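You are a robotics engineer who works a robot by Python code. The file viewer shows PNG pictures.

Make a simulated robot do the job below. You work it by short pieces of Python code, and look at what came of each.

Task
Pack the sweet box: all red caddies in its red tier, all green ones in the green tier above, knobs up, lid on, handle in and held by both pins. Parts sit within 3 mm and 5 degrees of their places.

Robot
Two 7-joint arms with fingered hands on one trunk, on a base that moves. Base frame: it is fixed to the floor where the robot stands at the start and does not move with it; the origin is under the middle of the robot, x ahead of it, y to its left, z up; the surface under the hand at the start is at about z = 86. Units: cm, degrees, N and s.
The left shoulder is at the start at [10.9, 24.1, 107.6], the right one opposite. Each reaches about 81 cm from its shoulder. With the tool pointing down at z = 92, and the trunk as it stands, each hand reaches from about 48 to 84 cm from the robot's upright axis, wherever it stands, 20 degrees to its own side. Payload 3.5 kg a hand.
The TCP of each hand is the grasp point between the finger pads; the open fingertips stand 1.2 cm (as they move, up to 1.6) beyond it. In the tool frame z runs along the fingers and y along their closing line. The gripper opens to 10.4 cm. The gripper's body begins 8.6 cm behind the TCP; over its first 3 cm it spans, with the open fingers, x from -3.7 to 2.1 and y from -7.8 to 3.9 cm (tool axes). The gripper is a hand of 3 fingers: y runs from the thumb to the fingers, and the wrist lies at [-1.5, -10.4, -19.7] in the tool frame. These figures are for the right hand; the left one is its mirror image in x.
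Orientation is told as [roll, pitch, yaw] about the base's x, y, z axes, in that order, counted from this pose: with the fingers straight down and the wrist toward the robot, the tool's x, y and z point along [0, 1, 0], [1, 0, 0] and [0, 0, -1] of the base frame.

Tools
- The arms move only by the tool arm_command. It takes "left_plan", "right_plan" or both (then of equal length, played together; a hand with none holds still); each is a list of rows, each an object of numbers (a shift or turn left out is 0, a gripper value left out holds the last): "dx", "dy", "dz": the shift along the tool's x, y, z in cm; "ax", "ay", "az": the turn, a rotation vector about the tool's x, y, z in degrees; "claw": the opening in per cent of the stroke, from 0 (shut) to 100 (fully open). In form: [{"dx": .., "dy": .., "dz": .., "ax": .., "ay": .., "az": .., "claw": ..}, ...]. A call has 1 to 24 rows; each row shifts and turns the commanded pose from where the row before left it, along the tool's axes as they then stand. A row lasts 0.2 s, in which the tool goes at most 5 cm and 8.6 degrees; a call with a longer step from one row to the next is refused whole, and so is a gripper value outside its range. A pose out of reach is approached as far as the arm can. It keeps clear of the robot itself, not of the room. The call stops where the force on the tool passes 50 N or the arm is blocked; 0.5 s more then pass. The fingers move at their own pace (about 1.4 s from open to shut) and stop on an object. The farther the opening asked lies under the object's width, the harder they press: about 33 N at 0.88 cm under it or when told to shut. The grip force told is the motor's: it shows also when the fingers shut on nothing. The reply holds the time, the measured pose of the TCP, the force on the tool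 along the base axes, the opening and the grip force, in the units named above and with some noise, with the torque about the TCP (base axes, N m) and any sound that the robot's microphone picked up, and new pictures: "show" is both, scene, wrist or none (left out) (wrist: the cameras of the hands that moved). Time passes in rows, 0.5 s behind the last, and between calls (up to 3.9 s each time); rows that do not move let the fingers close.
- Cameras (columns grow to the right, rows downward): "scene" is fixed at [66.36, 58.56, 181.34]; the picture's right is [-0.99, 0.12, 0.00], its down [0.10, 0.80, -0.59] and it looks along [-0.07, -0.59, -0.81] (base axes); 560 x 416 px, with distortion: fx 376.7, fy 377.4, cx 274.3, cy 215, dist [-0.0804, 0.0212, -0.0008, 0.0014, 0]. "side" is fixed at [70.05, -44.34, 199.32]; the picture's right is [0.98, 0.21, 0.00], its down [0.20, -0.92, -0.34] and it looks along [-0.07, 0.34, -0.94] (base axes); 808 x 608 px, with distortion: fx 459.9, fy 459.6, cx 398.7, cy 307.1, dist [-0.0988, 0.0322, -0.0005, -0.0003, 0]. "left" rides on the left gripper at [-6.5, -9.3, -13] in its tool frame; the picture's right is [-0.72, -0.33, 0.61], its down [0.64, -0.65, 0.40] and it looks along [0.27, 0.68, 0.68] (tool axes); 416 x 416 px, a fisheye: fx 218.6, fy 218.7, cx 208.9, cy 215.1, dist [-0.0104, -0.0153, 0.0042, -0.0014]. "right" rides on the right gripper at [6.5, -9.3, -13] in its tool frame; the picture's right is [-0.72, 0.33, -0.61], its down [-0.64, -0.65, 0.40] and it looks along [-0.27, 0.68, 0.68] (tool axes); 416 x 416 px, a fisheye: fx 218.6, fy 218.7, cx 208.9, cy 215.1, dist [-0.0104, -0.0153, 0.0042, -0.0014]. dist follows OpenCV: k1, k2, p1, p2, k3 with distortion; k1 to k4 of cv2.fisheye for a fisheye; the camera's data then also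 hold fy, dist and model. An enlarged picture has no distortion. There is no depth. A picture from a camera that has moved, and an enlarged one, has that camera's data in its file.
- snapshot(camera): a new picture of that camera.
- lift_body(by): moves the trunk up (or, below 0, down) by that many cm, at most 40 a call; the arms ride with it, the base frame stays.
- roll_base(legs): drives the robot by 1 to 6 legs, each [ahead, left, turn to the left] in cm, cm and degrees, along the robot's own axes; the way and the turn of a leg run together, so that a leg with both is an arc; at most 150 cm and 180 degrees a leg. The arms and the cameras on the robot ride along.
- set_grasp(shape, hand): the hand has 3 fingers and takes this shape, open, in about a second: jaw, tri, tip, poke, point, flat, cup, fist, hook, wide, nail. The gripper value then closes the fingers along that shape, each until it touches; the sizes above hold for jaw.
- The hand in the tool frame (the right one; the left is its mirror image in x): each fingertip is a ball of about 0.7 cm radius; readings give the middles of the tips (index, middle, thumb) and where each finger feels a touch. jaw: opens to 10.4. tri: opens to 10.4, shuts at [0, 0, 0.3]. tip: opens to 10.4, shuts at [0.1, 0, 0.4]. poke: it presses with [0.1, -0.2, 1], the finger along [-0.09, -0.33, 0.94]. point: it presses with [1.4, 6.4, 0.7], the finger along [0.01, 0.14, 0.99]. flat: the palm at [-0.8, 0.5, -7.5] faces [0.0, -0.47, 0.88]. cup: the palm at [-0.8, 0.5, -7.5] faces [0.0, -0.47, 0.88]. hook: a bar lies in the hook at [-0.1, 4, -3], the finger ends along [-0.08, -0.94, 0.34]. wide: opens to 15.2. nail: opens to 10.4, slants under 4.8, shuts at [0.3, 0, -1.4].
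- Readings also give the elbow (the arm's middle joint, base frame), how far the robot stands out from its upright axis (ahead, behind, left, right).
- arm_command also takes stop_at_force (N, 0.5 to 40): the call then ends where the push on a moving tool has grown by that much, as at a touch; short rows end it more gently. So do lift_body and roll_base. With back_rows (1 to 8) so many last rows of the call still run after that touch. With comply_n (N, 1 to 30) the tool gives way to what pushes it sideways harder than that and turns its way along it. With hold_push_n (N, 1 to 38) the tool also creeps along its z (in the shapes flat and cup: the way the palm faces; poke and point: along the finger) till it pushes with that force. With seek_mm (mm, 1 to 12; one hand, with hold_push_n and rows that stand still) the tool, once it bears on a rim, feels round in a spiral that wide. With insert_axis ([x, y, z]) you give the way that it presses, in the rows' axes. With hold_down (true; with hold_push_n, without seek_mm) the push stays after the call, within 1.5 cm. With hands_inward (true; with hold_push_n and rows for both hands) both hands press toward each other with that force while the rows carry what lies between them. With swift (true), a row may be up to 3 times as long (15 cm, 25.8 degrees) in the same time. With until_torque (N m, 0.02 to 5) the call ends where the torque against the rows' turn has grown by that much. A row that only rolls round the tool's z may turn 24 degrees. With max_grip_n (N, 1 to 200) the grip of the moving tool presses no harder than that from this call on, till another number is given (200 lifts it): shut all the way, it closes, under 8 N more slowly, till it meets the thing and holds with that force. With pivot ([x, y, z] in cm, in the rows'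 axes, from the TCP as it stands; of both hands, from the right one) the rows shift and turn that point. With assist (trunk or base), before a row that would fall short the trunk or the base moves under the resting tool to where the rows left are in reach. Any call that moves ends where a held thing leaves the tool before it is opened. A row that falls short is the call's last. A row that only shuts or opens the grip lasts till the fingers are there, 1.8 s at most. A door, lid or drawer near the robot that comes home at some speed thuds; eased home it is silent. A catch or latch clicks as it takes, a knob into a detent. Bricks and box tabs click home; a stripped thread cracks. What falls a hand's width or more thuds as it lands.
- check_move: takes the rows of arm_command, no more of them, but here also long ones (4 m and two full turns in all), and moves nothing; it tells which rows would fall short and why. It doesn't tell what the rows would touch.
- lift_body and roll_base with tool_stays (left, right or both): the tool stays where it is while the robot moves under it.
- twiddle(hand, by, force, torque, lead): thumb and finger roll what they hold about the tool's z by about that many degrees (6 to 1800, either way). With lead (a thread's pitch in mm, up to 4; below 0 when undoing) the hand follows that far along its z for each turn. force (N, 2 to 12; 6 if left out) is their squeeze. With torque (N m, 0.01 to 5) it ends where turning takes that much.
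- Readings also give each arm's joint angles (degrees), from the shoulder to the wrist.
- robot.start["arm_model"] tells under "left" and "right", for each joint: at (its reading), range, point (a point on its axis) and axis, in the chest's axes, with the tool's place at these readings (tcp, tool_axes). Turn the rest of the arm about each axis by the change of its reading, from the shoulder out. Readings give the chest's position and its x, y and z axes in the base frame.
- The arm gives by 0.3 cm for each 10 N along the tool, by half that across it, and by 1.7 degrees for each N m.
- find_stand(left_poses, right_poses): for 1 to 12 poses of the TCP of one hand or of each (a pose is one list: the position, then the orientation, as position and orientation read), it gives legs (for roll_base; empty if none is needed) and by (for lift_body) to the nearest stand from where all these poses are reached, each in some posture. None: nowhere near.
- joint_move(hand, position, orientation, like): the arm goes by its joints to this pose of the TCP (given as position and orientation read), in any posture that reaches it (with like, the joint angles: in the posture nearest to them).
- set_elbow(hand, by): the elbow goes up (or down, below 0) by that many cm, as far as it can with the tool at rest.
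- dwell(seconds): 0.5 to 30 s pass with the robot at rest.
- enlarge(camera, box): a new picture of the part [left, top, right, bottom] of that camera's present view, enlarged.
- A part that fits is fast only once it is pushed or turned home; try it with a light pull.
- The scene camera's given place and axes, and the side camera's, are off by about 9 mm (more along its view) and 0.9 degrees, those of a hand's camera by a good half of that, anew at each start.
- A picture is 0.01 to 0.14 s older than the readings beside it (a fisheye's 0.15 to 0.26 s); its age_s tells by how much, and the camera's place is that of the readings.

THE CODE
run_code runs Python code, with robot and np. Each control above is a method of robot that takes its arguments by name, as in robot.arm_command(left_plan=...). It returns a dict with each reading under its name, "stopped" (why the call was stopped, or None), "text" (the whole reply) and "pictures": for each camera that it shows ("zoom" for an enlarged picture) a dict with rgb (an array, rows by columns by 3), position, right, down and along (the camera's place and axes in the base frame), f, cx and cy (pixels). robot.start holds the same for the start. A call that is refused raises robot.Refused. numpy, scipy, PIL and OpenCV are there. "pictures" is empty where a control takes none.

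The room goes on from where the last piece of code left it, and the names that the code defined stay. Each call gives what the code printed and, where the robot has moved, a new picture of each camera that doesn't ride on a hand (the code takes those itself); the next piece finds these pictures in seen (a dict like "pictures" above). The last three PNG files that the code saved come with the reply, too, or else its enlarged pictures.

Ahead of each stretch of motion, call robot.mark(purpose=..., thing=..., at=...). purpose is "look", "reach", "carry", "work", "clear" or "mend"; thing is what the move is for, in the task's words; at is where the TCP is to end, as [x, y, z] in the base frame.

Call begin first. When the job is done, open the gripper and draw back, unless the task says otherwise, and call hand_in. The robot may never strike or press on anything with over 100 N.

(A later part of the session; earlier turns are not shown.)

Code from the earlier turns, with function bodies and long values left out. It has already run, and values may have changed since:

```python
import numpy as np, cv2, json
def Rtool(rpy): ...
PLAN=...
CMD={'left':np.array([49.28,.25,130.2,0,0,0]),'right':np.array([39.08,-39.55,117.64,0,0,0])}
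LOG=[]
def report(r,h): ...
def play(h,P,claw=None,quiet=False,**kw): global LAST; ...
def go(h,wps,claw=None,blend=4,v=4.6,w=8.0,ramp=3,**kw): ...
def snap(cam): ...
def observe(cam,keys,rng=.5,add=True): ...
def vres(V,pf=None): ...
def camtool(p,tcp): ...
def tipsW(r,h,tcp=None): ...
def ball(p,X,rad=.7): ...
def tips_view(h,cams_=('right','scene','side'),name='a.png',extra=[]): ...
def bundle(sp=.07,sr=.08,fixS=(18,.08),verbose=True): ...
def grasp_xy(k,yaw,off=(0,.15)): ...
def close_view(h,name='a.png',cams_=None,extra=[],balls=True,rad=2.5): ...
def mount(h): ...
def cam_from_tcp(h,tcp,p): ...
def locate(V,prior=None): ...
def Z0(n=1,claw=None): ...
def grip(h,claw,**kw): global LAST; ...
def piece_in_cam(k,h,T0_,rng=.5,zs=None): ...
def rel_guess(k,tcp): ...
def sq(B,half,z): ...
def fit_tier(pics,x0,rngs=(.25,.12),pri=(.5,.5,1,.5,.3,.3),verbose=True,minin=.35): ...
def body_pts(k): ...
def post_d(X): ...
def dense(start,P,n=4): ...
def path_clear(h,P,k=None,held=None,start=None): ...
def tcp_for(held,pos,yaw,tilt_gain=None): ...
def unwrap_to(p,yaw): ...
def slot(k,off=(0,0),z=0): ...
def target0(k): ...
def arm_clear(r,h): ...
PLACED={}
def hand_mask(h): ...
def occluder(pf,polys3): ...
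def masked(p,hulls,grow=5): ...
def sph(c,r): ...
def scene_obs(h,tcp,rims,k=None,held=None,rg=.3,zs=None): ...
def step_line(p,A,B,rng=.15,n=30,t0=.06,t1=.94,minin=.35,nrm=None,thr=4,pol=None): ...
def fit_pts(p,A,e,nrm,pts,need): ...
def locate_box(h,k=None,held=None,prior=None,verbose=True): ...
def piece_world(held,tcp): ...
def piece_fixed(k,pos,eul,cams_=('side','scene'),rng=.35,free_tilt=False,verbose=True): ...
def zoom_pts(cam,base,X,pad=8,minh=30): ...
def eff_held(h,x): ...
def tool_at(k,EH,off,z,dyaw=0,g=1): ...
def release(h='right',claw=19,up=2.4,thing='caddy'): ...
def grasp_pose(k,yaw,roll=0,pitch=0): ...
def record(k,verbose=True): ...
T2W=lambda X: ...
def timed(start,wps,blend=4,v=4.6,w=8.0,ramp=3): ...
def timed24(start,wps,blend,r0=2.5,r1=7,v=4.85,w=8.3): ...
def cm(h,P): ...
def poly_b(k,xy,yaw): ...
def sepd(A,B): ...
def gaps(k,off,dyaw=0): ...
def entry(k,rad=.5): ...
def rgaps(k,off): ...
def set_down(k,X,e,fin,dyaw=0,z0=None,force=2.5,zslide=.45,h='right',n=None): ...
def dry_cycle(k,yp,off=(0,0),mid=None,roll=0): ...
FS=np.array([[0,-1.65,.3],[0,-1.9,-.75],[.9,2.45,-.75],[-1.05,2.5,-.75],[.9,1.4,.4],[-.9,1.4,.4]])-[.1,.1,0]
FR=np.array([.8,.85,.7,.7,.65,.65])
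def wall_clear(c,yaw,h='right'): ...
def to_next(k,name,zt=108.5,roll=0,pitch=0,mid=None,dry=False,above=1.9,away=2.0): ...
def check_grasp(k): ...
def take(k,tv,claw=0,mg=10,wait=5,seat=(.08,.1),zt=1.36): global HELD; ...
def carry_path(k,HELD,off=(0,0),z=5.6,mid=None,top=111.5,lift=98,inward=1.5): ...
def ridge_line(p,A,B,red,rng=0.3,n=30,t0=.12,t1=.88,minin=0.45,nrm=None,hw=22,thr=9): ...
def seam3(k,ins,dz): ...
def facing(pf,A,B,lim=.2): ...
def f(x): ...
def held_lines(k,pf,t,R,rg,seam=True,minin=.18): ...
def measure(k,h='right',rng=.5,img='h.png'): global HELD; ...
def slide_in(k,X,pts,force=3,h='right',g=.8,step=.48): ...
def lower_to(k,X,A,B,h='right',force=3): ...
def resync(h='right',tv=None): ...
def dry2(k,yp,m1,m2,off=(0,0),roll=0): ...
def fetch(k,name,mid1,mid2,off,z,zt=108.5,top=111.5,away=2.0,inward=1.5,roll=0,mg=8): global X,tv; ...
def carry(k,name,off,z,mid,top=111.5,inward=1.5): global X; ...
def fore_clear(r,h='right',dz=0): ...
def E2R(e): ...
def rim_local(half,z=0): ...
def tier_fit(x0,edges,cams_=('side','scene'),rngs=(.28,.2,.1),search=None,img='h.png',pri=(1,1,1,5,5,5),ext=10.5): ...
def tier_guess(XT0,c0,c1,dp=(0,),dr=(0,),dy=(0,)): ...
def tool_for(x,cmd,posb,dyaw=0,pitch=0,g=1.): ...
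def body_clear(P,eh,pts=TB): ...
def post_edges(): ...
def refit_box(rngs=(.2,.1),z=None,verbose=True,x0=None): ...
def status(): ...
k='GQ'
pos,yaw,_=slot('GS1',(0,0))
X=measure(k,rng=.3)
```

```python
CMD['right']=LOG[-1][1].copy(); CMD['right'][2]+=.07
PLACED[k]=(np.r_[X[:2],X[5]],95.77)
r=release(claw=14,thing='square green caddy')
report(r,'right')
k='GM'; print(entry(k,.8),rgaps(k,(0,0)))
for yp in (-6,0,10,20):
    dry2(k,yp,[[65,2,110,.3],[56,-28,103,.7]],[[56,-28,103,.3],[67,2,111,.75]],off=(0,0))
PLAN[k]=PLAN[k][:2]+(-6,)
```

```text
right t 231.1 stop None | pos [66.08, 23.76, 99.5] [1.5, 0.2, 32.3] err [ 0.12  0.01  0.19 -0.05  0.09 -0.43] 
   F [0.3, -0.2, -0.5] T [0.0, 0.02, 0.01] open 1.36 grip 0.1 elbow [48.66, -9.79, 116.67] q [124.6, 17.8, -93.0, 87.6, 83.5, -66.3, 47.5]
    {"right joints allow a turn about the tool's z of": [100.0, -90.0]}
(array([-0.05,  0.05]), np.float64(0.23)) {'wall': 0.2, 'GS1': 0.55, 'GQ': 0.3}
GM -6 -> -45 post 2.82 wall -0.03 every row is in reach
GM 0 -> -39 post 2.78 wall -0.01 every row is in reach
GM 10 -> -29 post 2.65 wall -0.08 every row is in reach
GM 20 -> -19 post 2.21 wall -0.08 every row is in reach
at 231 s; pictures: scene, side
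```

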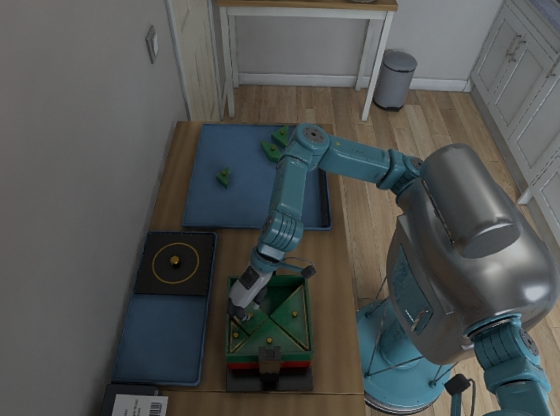

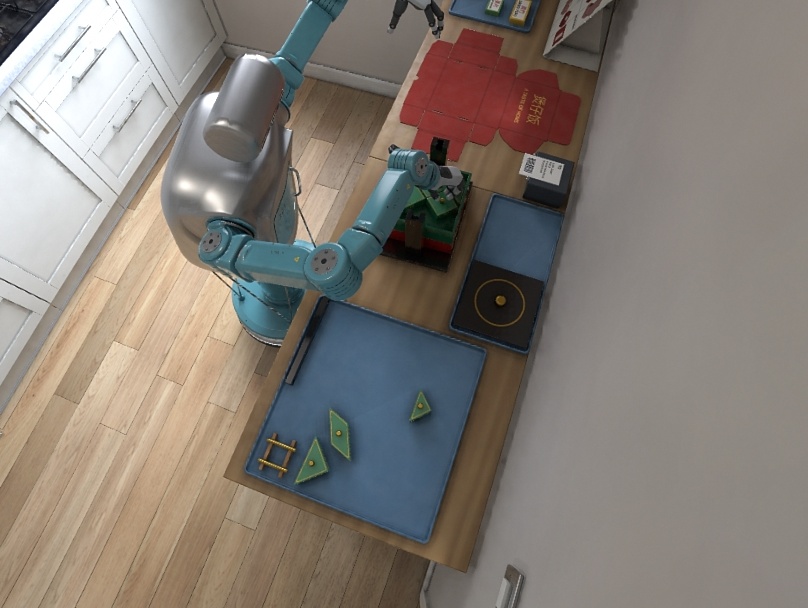

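```python
CMD['right'][5]-=.4
k='GM'
print(FS.round(2),FR)
fetch(k,'medium green caddy',[[66,2,110,0,0,22],[56,-28,103,0,0,5]],[[56,-28,103,.3],[68,2,111,.75]],off=(-.45,.45),z=5.5,inward=.5)
```

```text
[[-0.1  -1.75  0.3 ]
 [-0.1  -2.   -0.75]
 [ 0.8   2.35 -0.75]
 [-1.15  2.4  -0.75]
 [ 0.8   1.3   0.4 ]
 [-1.    1.3   0.4 ]] [0.8  0.85 0.7  0.7  0.65 0.65]
rows 22 clear 4.74 every row is in reach
right t 236.0 stop None | pos [49.12, -46.3, 92.38] [0.2, 0.2, -5.3] err [0.68 0.05 0.03 0.2  0.2  0.7 ] 
   F [0.3, -1.3, -0.2] T [-0.01, -0.01, 0.01] open 2.19 grip 0.0 elbow [14.91, -34.78, 102.62] q [132.6, 112.2, -94.6, 88.3, 88.0, -75.3, -14.7]
    {"right joints allow a turn about the tool's z of": [110.0, -70.0]}
box moved [-0.   -0.    0.01]
  placed GL1 off [-0.01  0.13] z 95.8 dyaw -0.23 edges 5
  placed GL2 off [-0.09 -0.  ] z 95.8 dyaw -0.03 edges 6
  placed GS1 off [0.07 0.23] z 95.81 dyaw -0.48 edges 6
  placed GQ off [-0.2 -0. ] z 95.79 dyaw -1.72 edges 8
  visual tcp - cmd [ 0.71 -0.09  0.02  0.14  0.36  0.77] rms 0.63 n 10 knob in tool [ 0.1  -0.38  3.29]
right t 239.3 stop None | pos [48.75, -46.43, 90.63] [0.2, 0.2, -5.3] err [ 0.81 -0.16  0.22  0.2   0.2   0.7 ] 
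   F [0.1, 0.0, -0.3] T [-0.02, -0.03, -0.01] open 0.26 grip 7.4 elbow [13.87, -34.73, 102.66] q [131.9, 114.1, -97.0, 89.4, 88.3, -72.2, -15.4]
    {'left_mean force': [0.2, 0.05, -0.03], 'right_mean force': [0.05, -0.04, -0.01], 'right_touch': [[0.72, 0.79, 0.42], [-0.46, 0.47, 0.3], [0.17, -0.4, 0.26]], "right joints allow a turn about the tool's z of": [110.0, -80.0]}
   tips [[0.99, 1.22, 0.54], [-0.9, 0.68, 0.4], [0.01, -0.93, 0.31]]
  in-hand GM edges [0, 1, 2] t [0.11 0.25 1.34] change [ 0.03  0.14 -0.02  0.94 -0.55 -5.87] sd [0.02 0.04 0.06 0.29 0.61 0.31] rms 0.37
hover [ 66.69  18.4  102.57   0.47  -0.35 -50.3 ] rows 22 clear (np.float64(3.68), np.float64(1.49)) every row is in reach
right t 244.2 stop None | pos [66.99, 18.41, 102.81] [0.4, -0.1, -49.8] err [ 0.3   0.01  0.24 -0.07  0.25  0.5 ] 
   F [-0.3, -0.5, -0.1] T [-0.01, 0.02, 0.03] open 0.26 grip 8.2 elbow [46.4, 0.41, 121.68] q [133.4, -1.8, -105.4, 65.4, 89.1, -104.8, 113.5]
    {'right_touch': [[0.57, 0.88, 0.48], [-0.32, 0.55, 0.32], [0.11, -0.3, 0.38]], "right joints allow a turn about the tool's z of": [30.0, -170.0]}
  tcp-cmd [ 0.64  0.02  0.1  -0.22  0.23  0.6 ] in tool [0.06 0.34 1.39] 
  piece off [0.   0.34] z 5.51 tilt [-1.81 -2.89] dyaw 0.31 sd [0.02 0.03 0.03 1.06 0.57 0.31]
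  res Ht0:0.00 Ht2:-0.00 Hs0:-0.01 St0:0.01 St1:0.00 St2:0.02 Ct0:0.02 Ct2:0.00 | scene lines 20
[-0.02  0.03] 0.22 {'wall': 0.22, 'GS1': 0.58, 'GQ': 0.26}
at 244 s; pictures: scene, side, h.png
```

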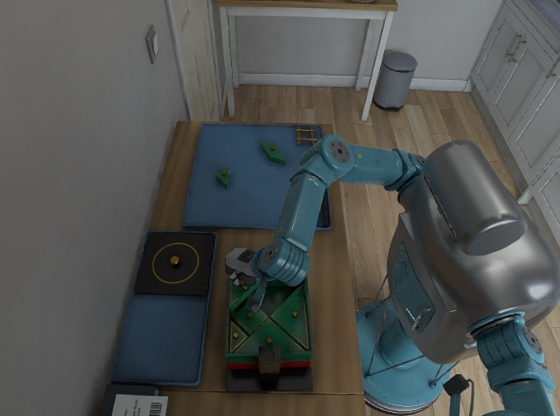

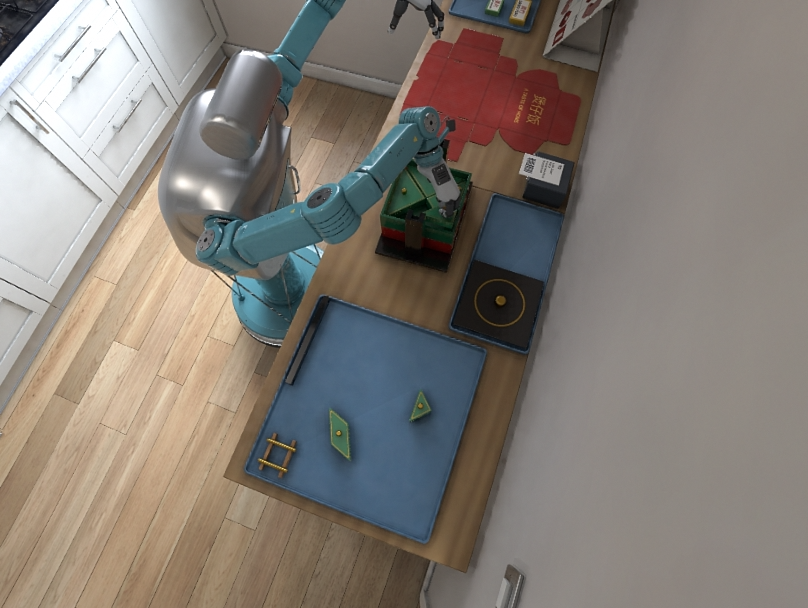

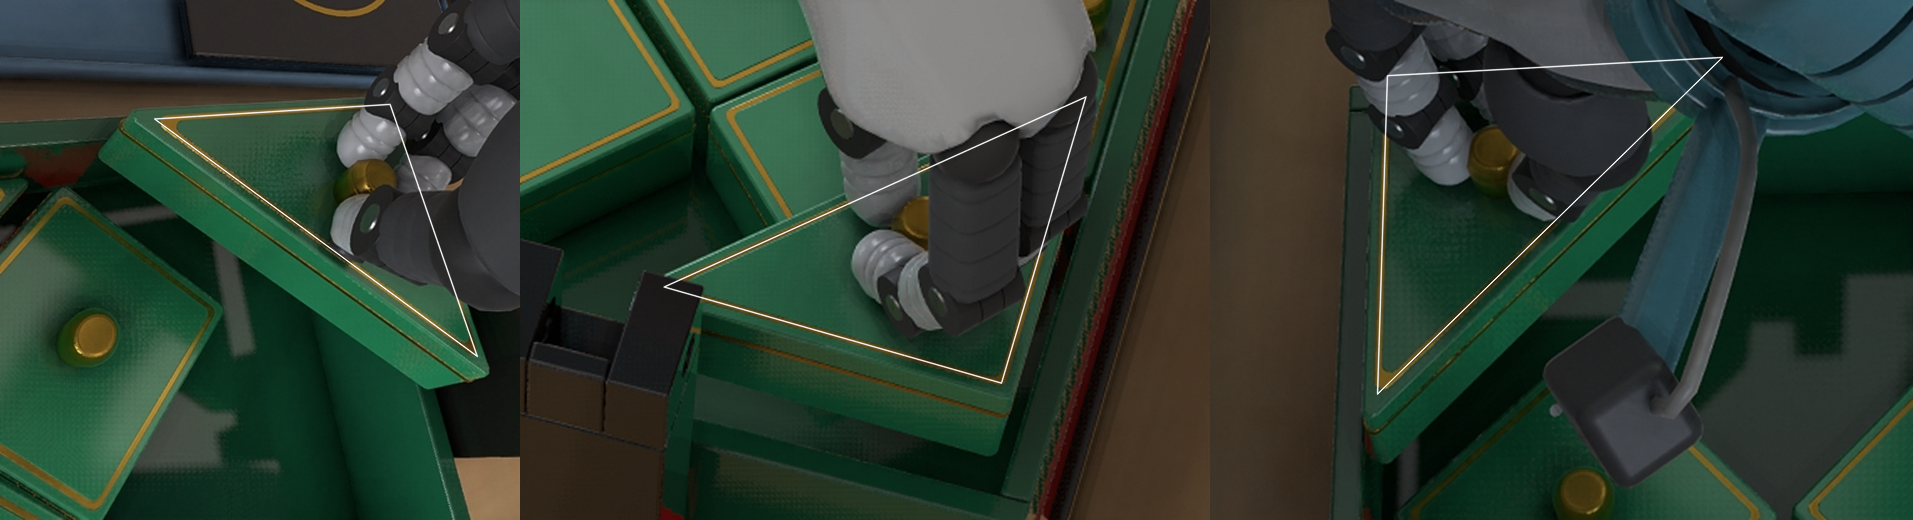

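```python
CMD['right'][5]+=.42; CMD['right'][0]+=.2
r=lower_to(k,X,(-.4,.4,5.25),(-.3,.3,2.95)); X=measure(k,rng=.4); print(fore_clear(r))
```

```text
4 (np.float64(2.83), np.float64(1.45))
right t 245.9 stop None | pos [66.65, 18.31, 100.01] [3.1, -2.0, -50.0] err [ 0.13 -0.07  0.04  0.08 -0.05  0.21] 
   F [-0.1, 0.5, -0.8] T [0.04, 0.0, 0.01] open 0.26 grip 8.2 elbow [46.91, -0.41, 120.93] q [131.9, 0.3, -106.3, 73.4, 86.5, -102.7, 121.3]
    {'right_touch': [[0.58, 0.88, 0.39], [-0.36, 0.67, 0.35], [0.14, -0.3, 0.36]], "right joints allow a turn about the tool's z of": [40.0, -180.0]}
  tcp-cmd [ 0.38 -0.06  0.09 -0.12  0.03  0.2 ] in tool [0.07 0.29 1.32] 
  piece off [-0.38  0.27] z 2.99 tilt [-0.62  0.96] dyaw 0.06 sd [0.01 0.02 0.02 0.36 0.32 0.19]
  res Ht0:0.01 Ht1:-0.00 Ht2:0.01 Hs0:-0.02 St0:0.00 St1:0.01 St2:-0.01 Ct0:0.03 Ct2:-0.01 | scene lines 22
11.55
at 246 s; pictures: scene, side, h.png
```

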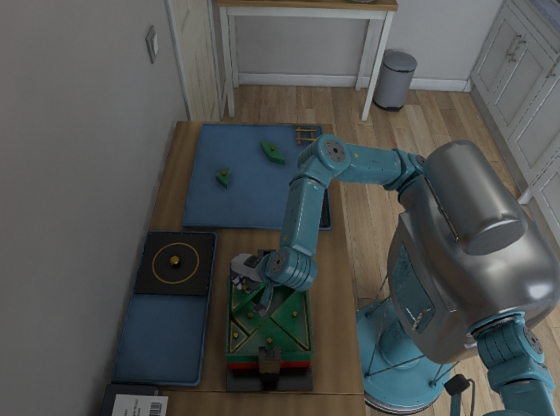

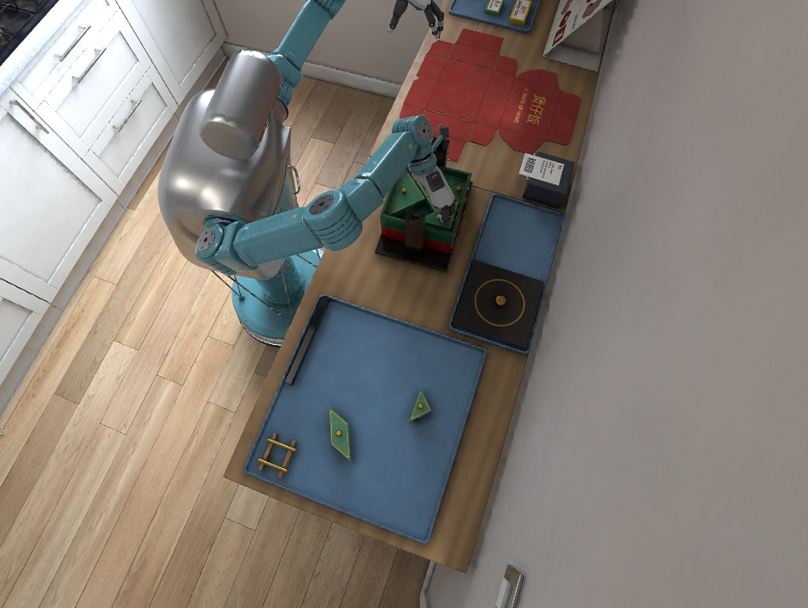

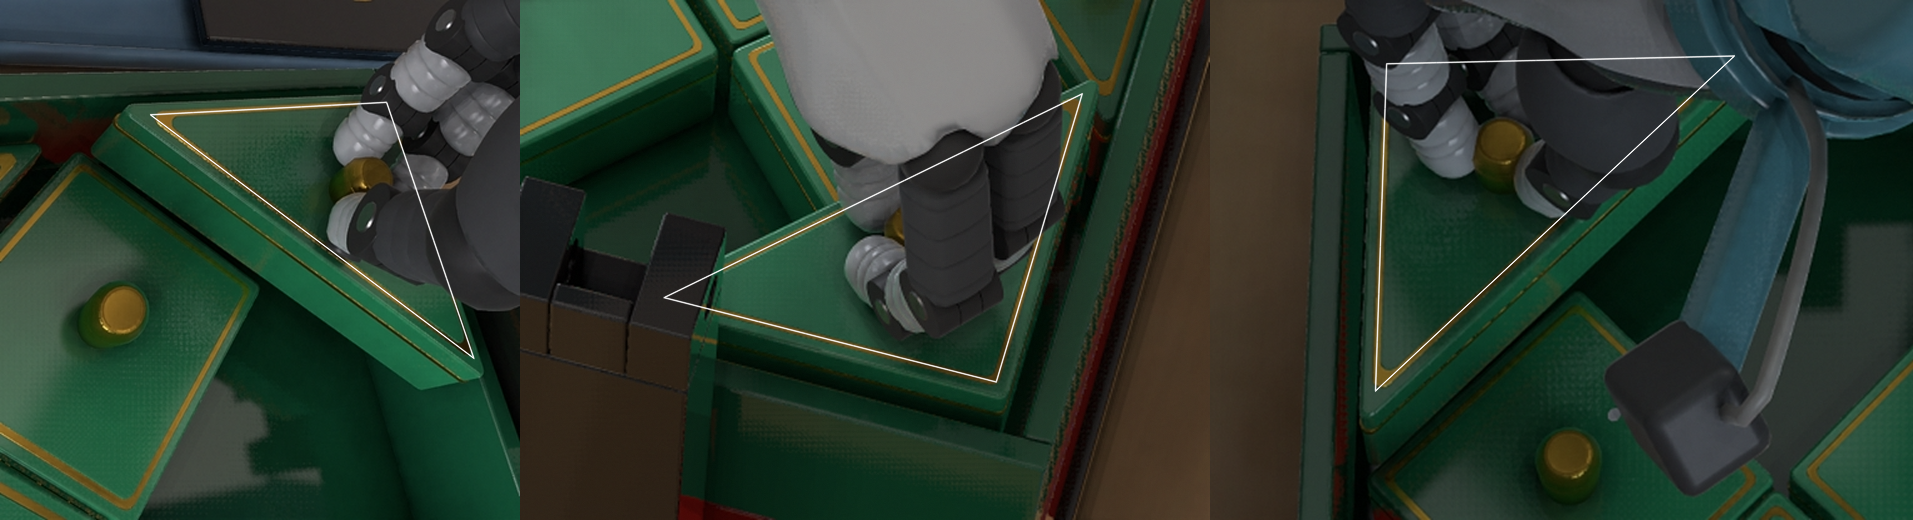

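```python
r=slide_in(k,X,[(0,0,2.8),(0,0,1.5),(.03,-.03,.3),(.05,-.05,.05),(.05,-.05,-.08)],force=3.5); X=measure(k,rng=.3)
```

```text
rows 10 clear (np.float64(1.87), np.float64(1.12))
right t 248.2 stop None | pos [67.04, 18.03, 97.06] [2.0, -1.9, -50.1] err [ 0.1  -0.01  0.15  0.35  0.16  0.14] 
   F [0.8, 0.0, 2.0] T [0.01, 0.0, -0.01] open 0.26 grip 7.6 elbow [47.68, -0.32, 119.28] q [128.7, 0.2, -107.5, 73.6, 84.7, -101.4, 122.3]
    {'right_touch': [[0.63, 0.93, 0.41], [-0.37, 0.59, 0.21], [0.02, -0.4, 0.4]], "right joints allow a turn about the tool's z of": [40.0, -180.0]}
  tcp-cmd [ 0.35  0.07  0.28 -0.02  0.21  0.16] in tool [0.07 0.32 1.36] 
  piece off [0.02 0.05] z 0.08 tilt [-0.26 -0.48] dyaw -0.07 sd [0.01 0.03 0.04 1.08 0.61 0.34]
  res Ht0:0.00 Ht2:-0.00 Hs0:-0.01 St0:-0.00 St2:0.02 Ct0:0.02 Ct2:-0.00 | scene lines 16
at 248 s; pictures: scene, side, h.png
```

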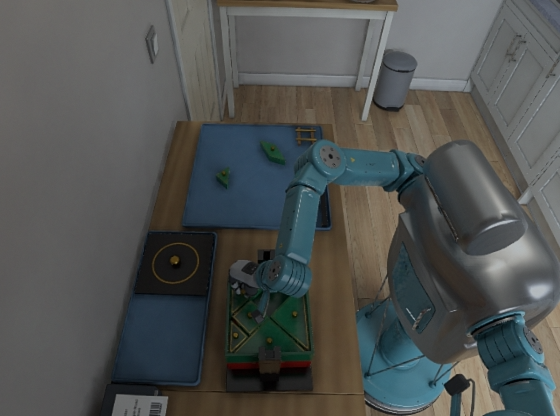

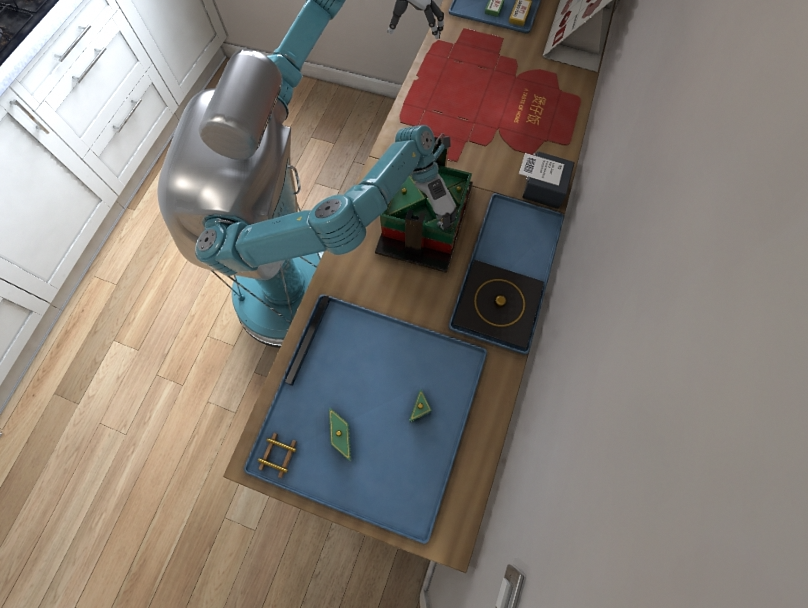

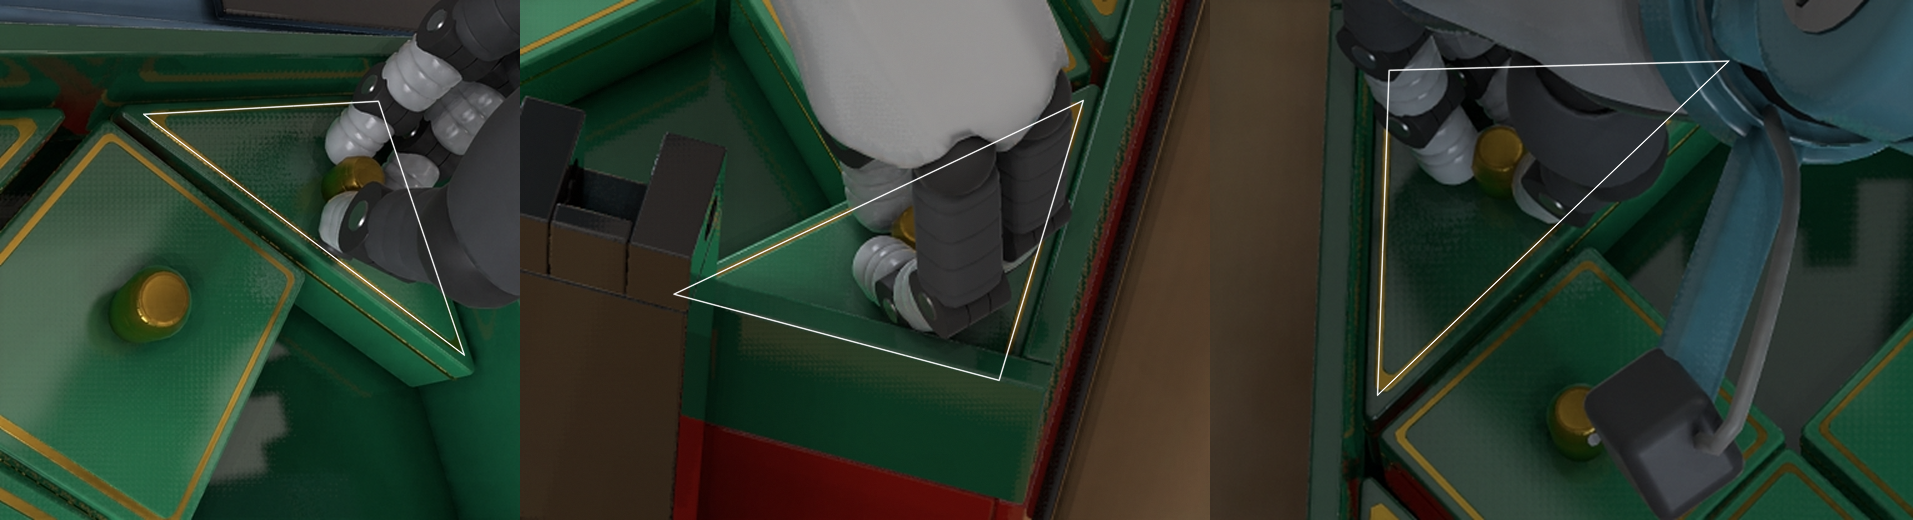

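```python
def release2(fw,h='right',claw=14,up=2.6,thing='caddy'):
    c=CMD[h].copy(); robot.mark(purpose='clear',thing=thing,at=[float(c[0]),float(c[1]),float(c[2]+up)])
    f=np.r_[Rtool(c[3:])[:,1]*fw,0,0,0]; u=np.array([0,0,up,0,0,0]); return play(h,[c+f*.6,c+f,c+f+u*.15,c+f+u*.55,c+f+u],claw=claw,quiet=True)
PLACED[k]=(np.r_[X[:2],X[5]],95.77)
r=release2(.1,thing='medium green caddy'); report(r,'right')
record('GM'); record('GQ')
k='GP'; print(entry(k,.8),rgaps(k,(0,0)))
for yp in (-70,-60,-50,-40,-30,-20):
    dry2(k,yp,[[66,2,110,.3],[57,-25,103,.7]],[[57,-25,103,.3],[66,2,111,.75]],off=(0,0))
PLAN[k]=PLAN[k][:2]+(-50,)
```

```text
right t 250.5 stop None | pos [67.01, 17.9, 99.64] [1.8, -1.9, -50.4] err [ 0.01 -0.06  0.12  0.15  0.16 -0.16] 
   F [0.5, 0.4, -0.2] T [0.01, 0.02, 0.01] open 1.64 grip 0.1 elbow [46.89, -0.42, 119.88] q [130.5, 0.0, -105.9, 71.5, 85.5, -103.5, 119.7]
    {"right joints allow a turn about the tool's z of": [40.0, -180.0]}
  placed GM off [-0.02  0.23] z 95.79 dyaw -0.08 edges 5
  placed GQ off [-0.16 -0.04] z 95.79 dyaw -2.02 edges 5
(array([-0.12,  0.05]), np.float64(0.18)) {'wall': 0.2, 'GL2': 0.31, 'GQ': 0.25, 'GM': 0.06}
GP -70 -> -2 post 0.64 wall 0.61 every row is in reach
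GP -60 -> 8 post 0.86 wall 0.94 every row is in reach
GP -50 -> 18 post 1.05 wall 0.61 every row is in reach
GP -40 -> 28 post 0.98 wall 0.31 every row is in reach
GP -30 -> 38 post 0.95 wall 0.05 every row is in reach
GP -20 -> 48 post 0.82 wall -0.17 every row is in reach
at 251 s; pictures: scene, side, 1673_zoom.png, 1674_zoom.png, 1675_zoom.png
```

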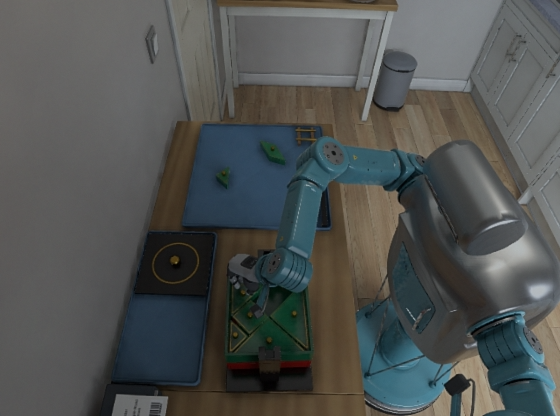

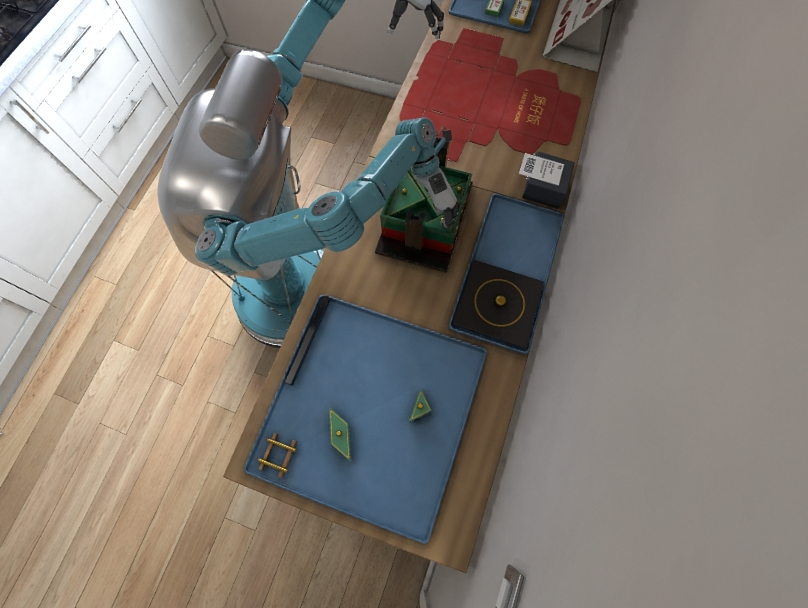

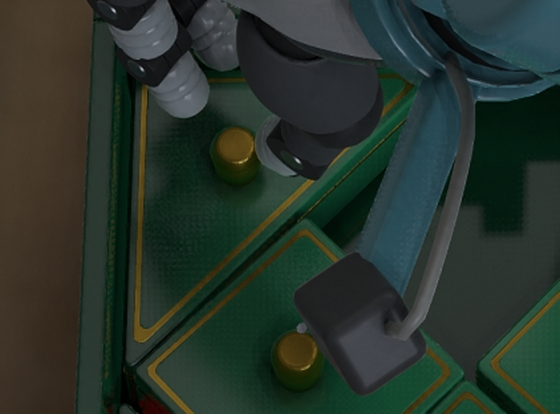

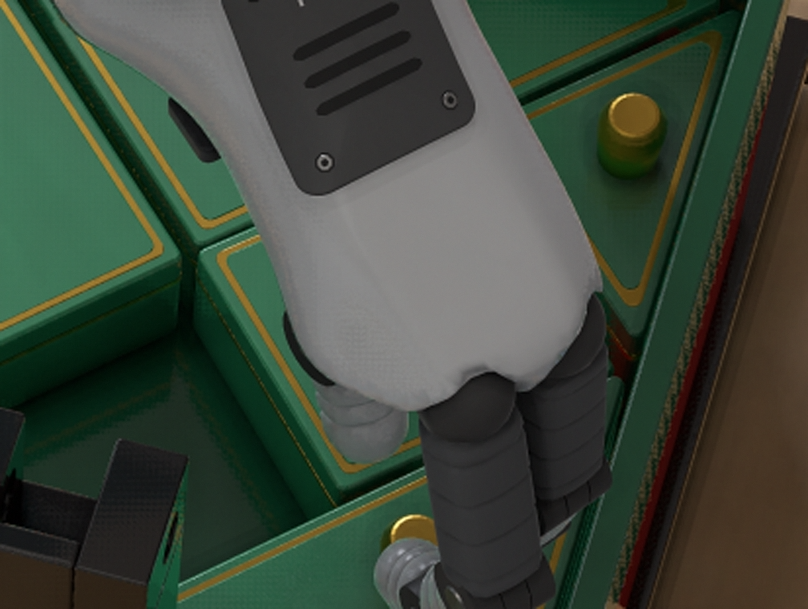

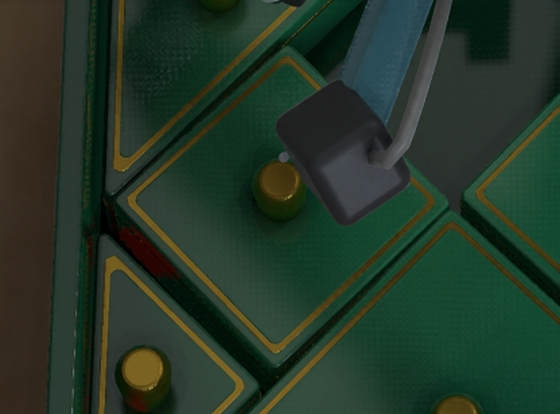

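```python
k='GP'; PLAN[k]=PLAN[k][:2]+(-53,)
fetch(k,'green parallelogram caddy',[[67,2,110,0,0,-51],[58,-25,103,0,0,-53]],[[58,-25,103,.25],[66,2,111,.7]],off=(-.1,.7),z=5.5,inward=3)
```

```text
rows 19 clear 3.24 every row is in reach
right t 254.7 stop None | pos [52.84, -38.36, 92.44] [-0.2, 0.0, -52.9] err [-0.18  0.06  0.09 -0.2   0.    0.1 ] 
   F [-0.1, -0.4, 0.9] T [0.01, 0.0, 0.02] open 2.52 grip 0.0 elbow [19.24, -35.65, 103.44] q [146.0, 105.1, -114.3, 114.5, 53.1, -93.2, 62.2]
    {"right joints allow a turn about the tool's z of": [50.0, -160.0]}
box moved [ 0.07 -0.11 -0.01]
  placed GL1 off [-0.04  0.15] z 95.8 dyaw -0.11 edges 5
  placed GL2 off [-0.09  0.01] z 95.8 dyaw -0.02 edges 6
  placed GS1 off [0.06 0.26] z 95.81 dyaw -0.45 edges 6
  placed GQ off [-0.24  0.06] z 95.79 dyaw -1.97 edges 8
  placed GM off [-0.1   0.33] z 95.8 dyaw -0.02 edges 5
  visual tcp - cmd [ 0.02 -0.04  0.49 -0.26  0.19  0.2 ] rms 0.63 n 7 knob in tool [0.24 0.15 3.75]
right t 257.0 stop None | pos [53.02, -38.33, 90.34] [-0.1, 0.0, -52.9] err [-0.14  0.04  0.16 -0.1   0.    0.1 ] 
   F [-0.8, 1.0, 3.3] T [-0.04, -0.03, -0.02] open 0.37 grip 8.0 elbow [19.07, -35.43, 103.18] q [143.9, 105.7, -116.4, 114.7, 51.6, -89.8, 64.0]
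    {'left_mean force': [-0.02, -0.31, -0.19], 'right_mean force': [0.13, -0.56, 2.77], 'right_touch': [[0.61, 0.81, 0.62], [-0.42, 0.26, 0.29], [0.11, -0.76, 0.29]], "right joints allow a turn about the tool's z of": [130.0, -170.0]}
   tips [[0.85, 0.8, 0.38], [-0.9, 0.61, 0.22], [-0.09, -1.3, 0.37]]
  in-hand GP edges [0, 2, 3] t [ 0.04 -0.07  1.28] change [-0.05 -0.17 -0.08 -0.51 -0.45 -0.2 ] sd [0.02 0.03 0.04 0.72 0.83 0.22] rms 0.27
hover [ 59.16  18.37 102.52   0.11   0.41  14.76] rows 21 clear (np.float64(2.91), np.float64(1.79)) every row is in reach
right t 261.7 stop None | pos [59.17, 18.35, 102.67] [0.3, 0.4, 14.7] err [ 0.01 -0.02  0.15  0.19 -0.01 -0.06] 
   F [0.5, -0.7, -0.5] T [-0.02, -0.02, 0.01] open 0.12 grip 8.6 elbow [45.47, -13.59, 122.04] q [136.2, 24.8, -97.2, 108.4, 83.8, -76.7, 76.6]
    {'right_touch': [[0.73, 0.62, 0.42], [-0.4, 0.27, 0.35], [0.19, -0.72, 0.41]], "right joints allow a turn about the tool's z of": [120.0, -140.0]}
  tcp-cmd [ 0.27  0.07  0.14  0.26 -0.06 -0.06] in tool [0.09 0.08 1.36] 
  piece off [0.07 0.82] z 5.53 tilt [-1.28  1.23] dyaw 4.66 sd [0.01 0.01 0.01 0.49 0.25 0.11]
  res Ht0:0.00 Ht2:0.01 Ht3:0.00 Hs3:-0.01 St0:0.01 St1:0.00 St2:-0.00 St3:0.00 Ct0:0.00 Ct1:0.00 Ct2:-0.01 Ct3:0.00 | scene lines 22
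[-0.15  0.13] 0.12 {'wall': 0.22, 'GL2': 0.12, 'GQ': 0.23, 'GM': 0.13}
at 262 s; pictures: scene, side, h.png
```

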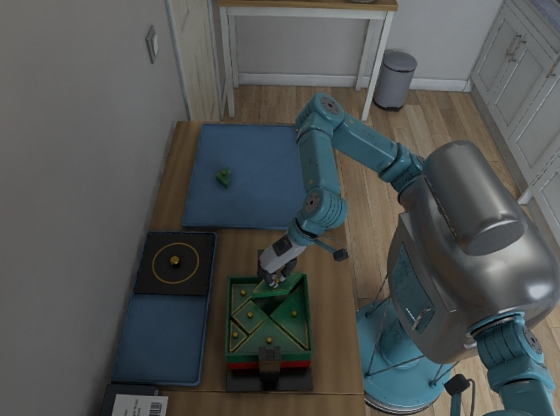

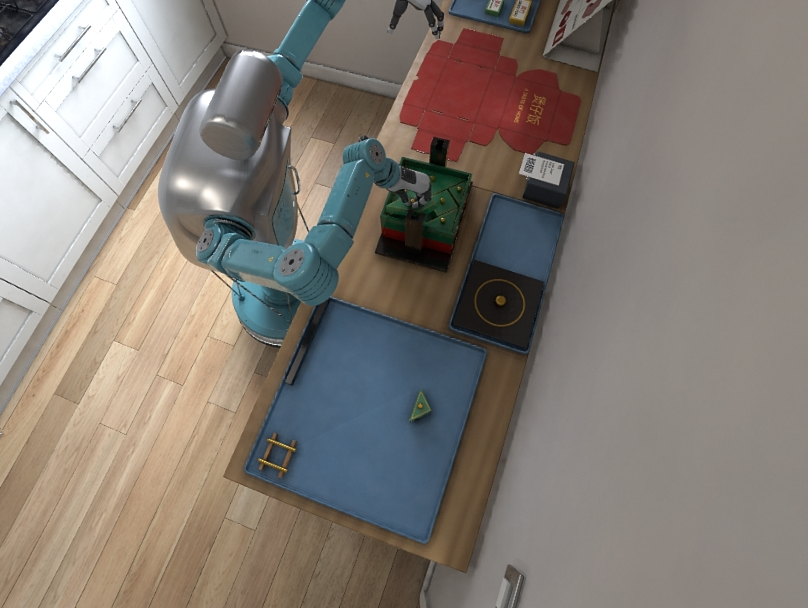

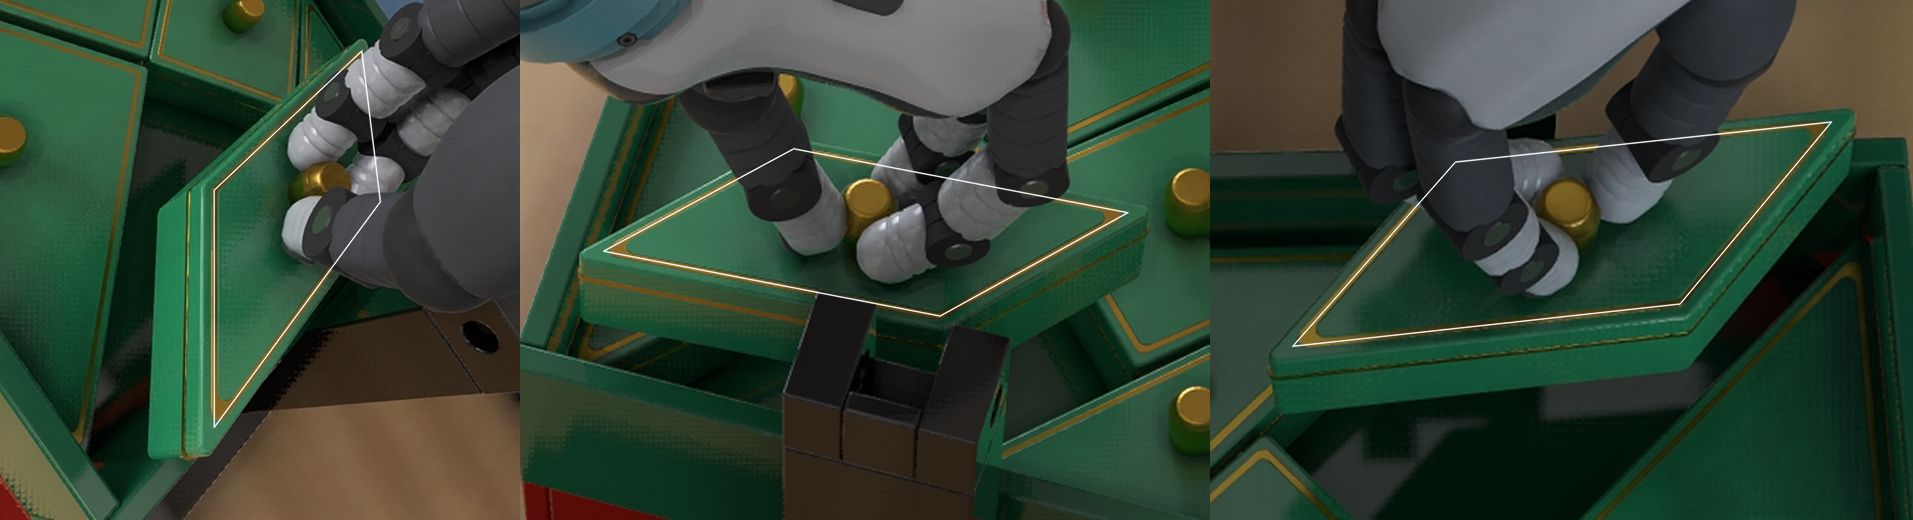

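```python
r=lower_to(k,X,(.05,.6,5.25),(-.1,.25,2.9)); X=measure(k,rng=.4); print(fore_clear(r))
```

```text
5 (np.float64(1.76), np.float64(1.41))
right t 263.5 stop None | pos [58.86, 17.72, 100.15] [0.9, -0.9, 10.1] err [-0.04 -0.1   0.28 -0.01  0.1   0.02] 
   F [-0.2, 0.2, -0.8] T [0.0, 0.02, 0.0] open 0.19 grip 8.1 elbow [45.37, -13.61, 121.85] q [136.2, 25.0, -100.5, 113.0, 79.7, -76.3, 85.9]
    {'right_touch': [[0.8, 0.54, 0.39], [-0.4, 0.42, 0.28], [0.21, -0.7, 0.37]], "right joints allow a turn about the tool's z of": [130.0, -160.0]}
  tcp-cmd [ 0.24  0.05  0.1  -0.02  0.19  0.12] in tool [0.07 0.1  1.29] 
  piece off [-0.11  0.24] z 2.91 tilt [-0.66 -0.29] dyaw 0.02 sd [0.01 0.01 0.01 0.64 0.26 0.09]
  res Ht0:-0.00 Ht2:0.00 Ht3:0.01 Hs3:-0.01 St0:0.00 St1:0.01 St2:0.01 St3:0.00 Ct0:0.01 Ct1:0.00 Ct2:-0.00 Ct3:-0.00 | scene lines 27
13.8
at 263 s; pictures: scene, side, h.png
```

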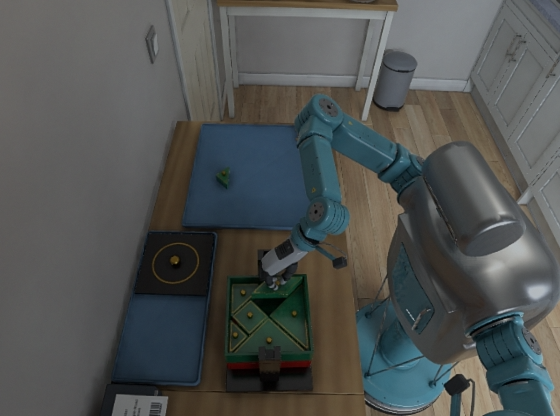

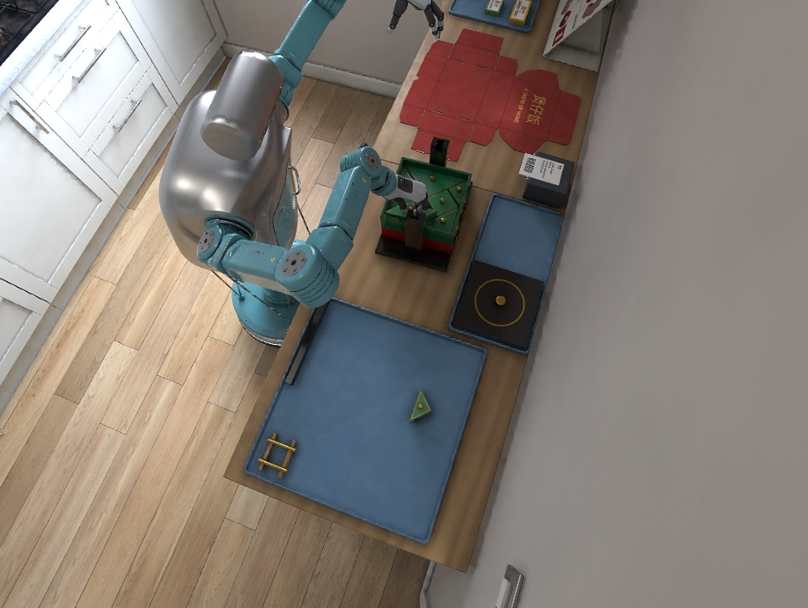

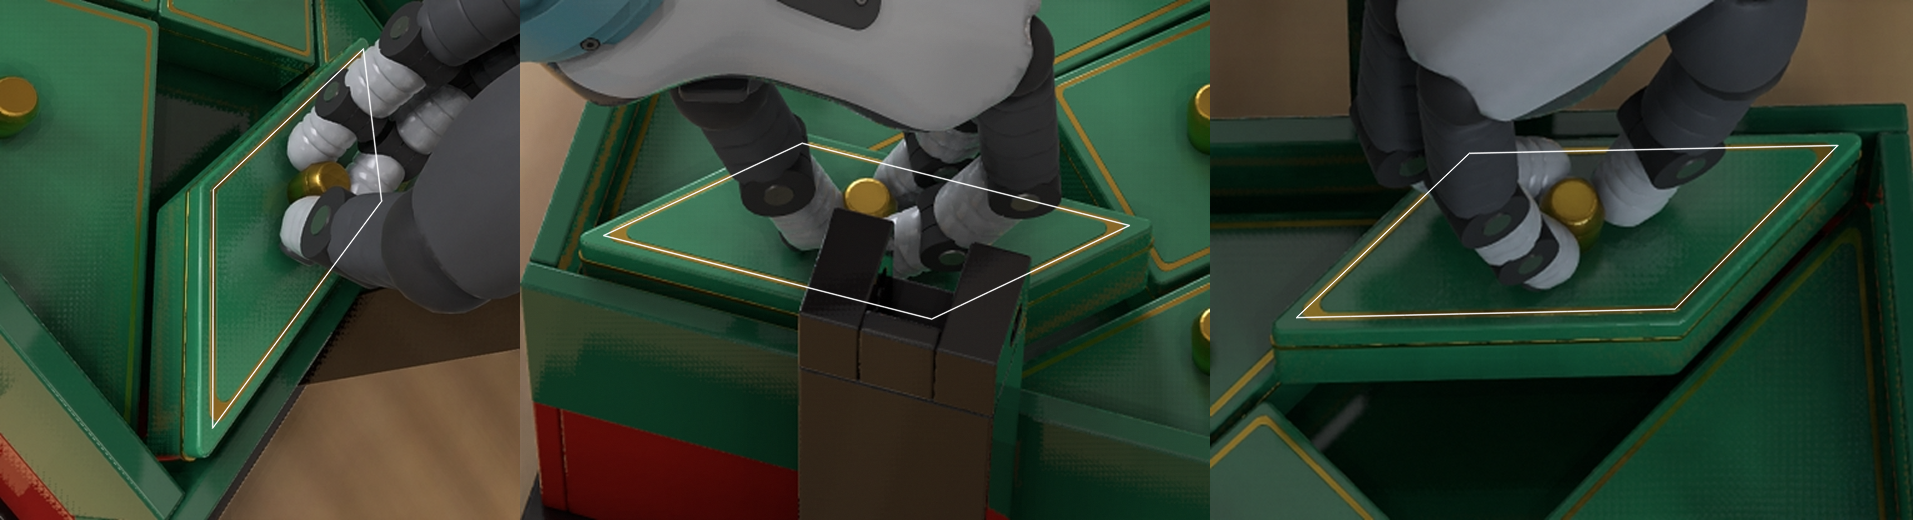

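```python
r=slide_in(k,X,[(-.14,.11,2.75),(-.14,.11,1.8),(-.12,.1,.6),(-.05,.05,.12),(.14,-.13,.06),(.14,-.13,-.04)],force=4); X=measure(k,rng=.3)
record('GM'); record('GQ')
```

```text
rows 10 clear (np.float64(0.34), np.float64(1.02))
right t 265.8 stop None | pos [59.12, 17.44, 97.26] [1.3, -0.9, 10.2] err [-0.01  0.01  0.34  0.   -0.18  0.15] 
   F [-0.2, 1.3, 1.4] T [-0.04, 0.02, -0.04] open 0.19 grip 8.3 elbow [45.71, -14.19, 120.04] q [133.0, 25.9, -102.4, 115.3, 75.1, -74.8, 88.5]
    {'right_touch': [[0.73, 0.61, 0.42], [-0.37, 0.43, 0.33], [0.18, -0.72, 0.53]], "right joints allow a turn about the tool's z of": [140.0, -200.0]}
  tcp-cmd [ 0.19  0.11  0.2   0.01 -0.    0.17] in tool [0.07 0.11 1.31] 
  piece off [ 0.1  -0.08] z 0.04 tilt [-0.26 -0.05] dyaw 0.20 sd [0.02 0.01 0.02 0.67 0.28 0.12]
  res Ht0:-0.00 Ht2:0.00 Ht3:0.01 Hs3:-0.01 St1:-0.00 St2:-0.01 St3:0.01 Ct0:0.00 Ct1:0.01 Ct2:-0.01 Ct3:-0.00 | scene lines 24
  placed GM off [0.06 0.18] z 95.8 dyaw 1.21 edges 5
  placed GQ off [-0.24  0.06] z 95.79 dyaw -1.97 edges 8
at 266 s; pictures: scene, side, h.png
```

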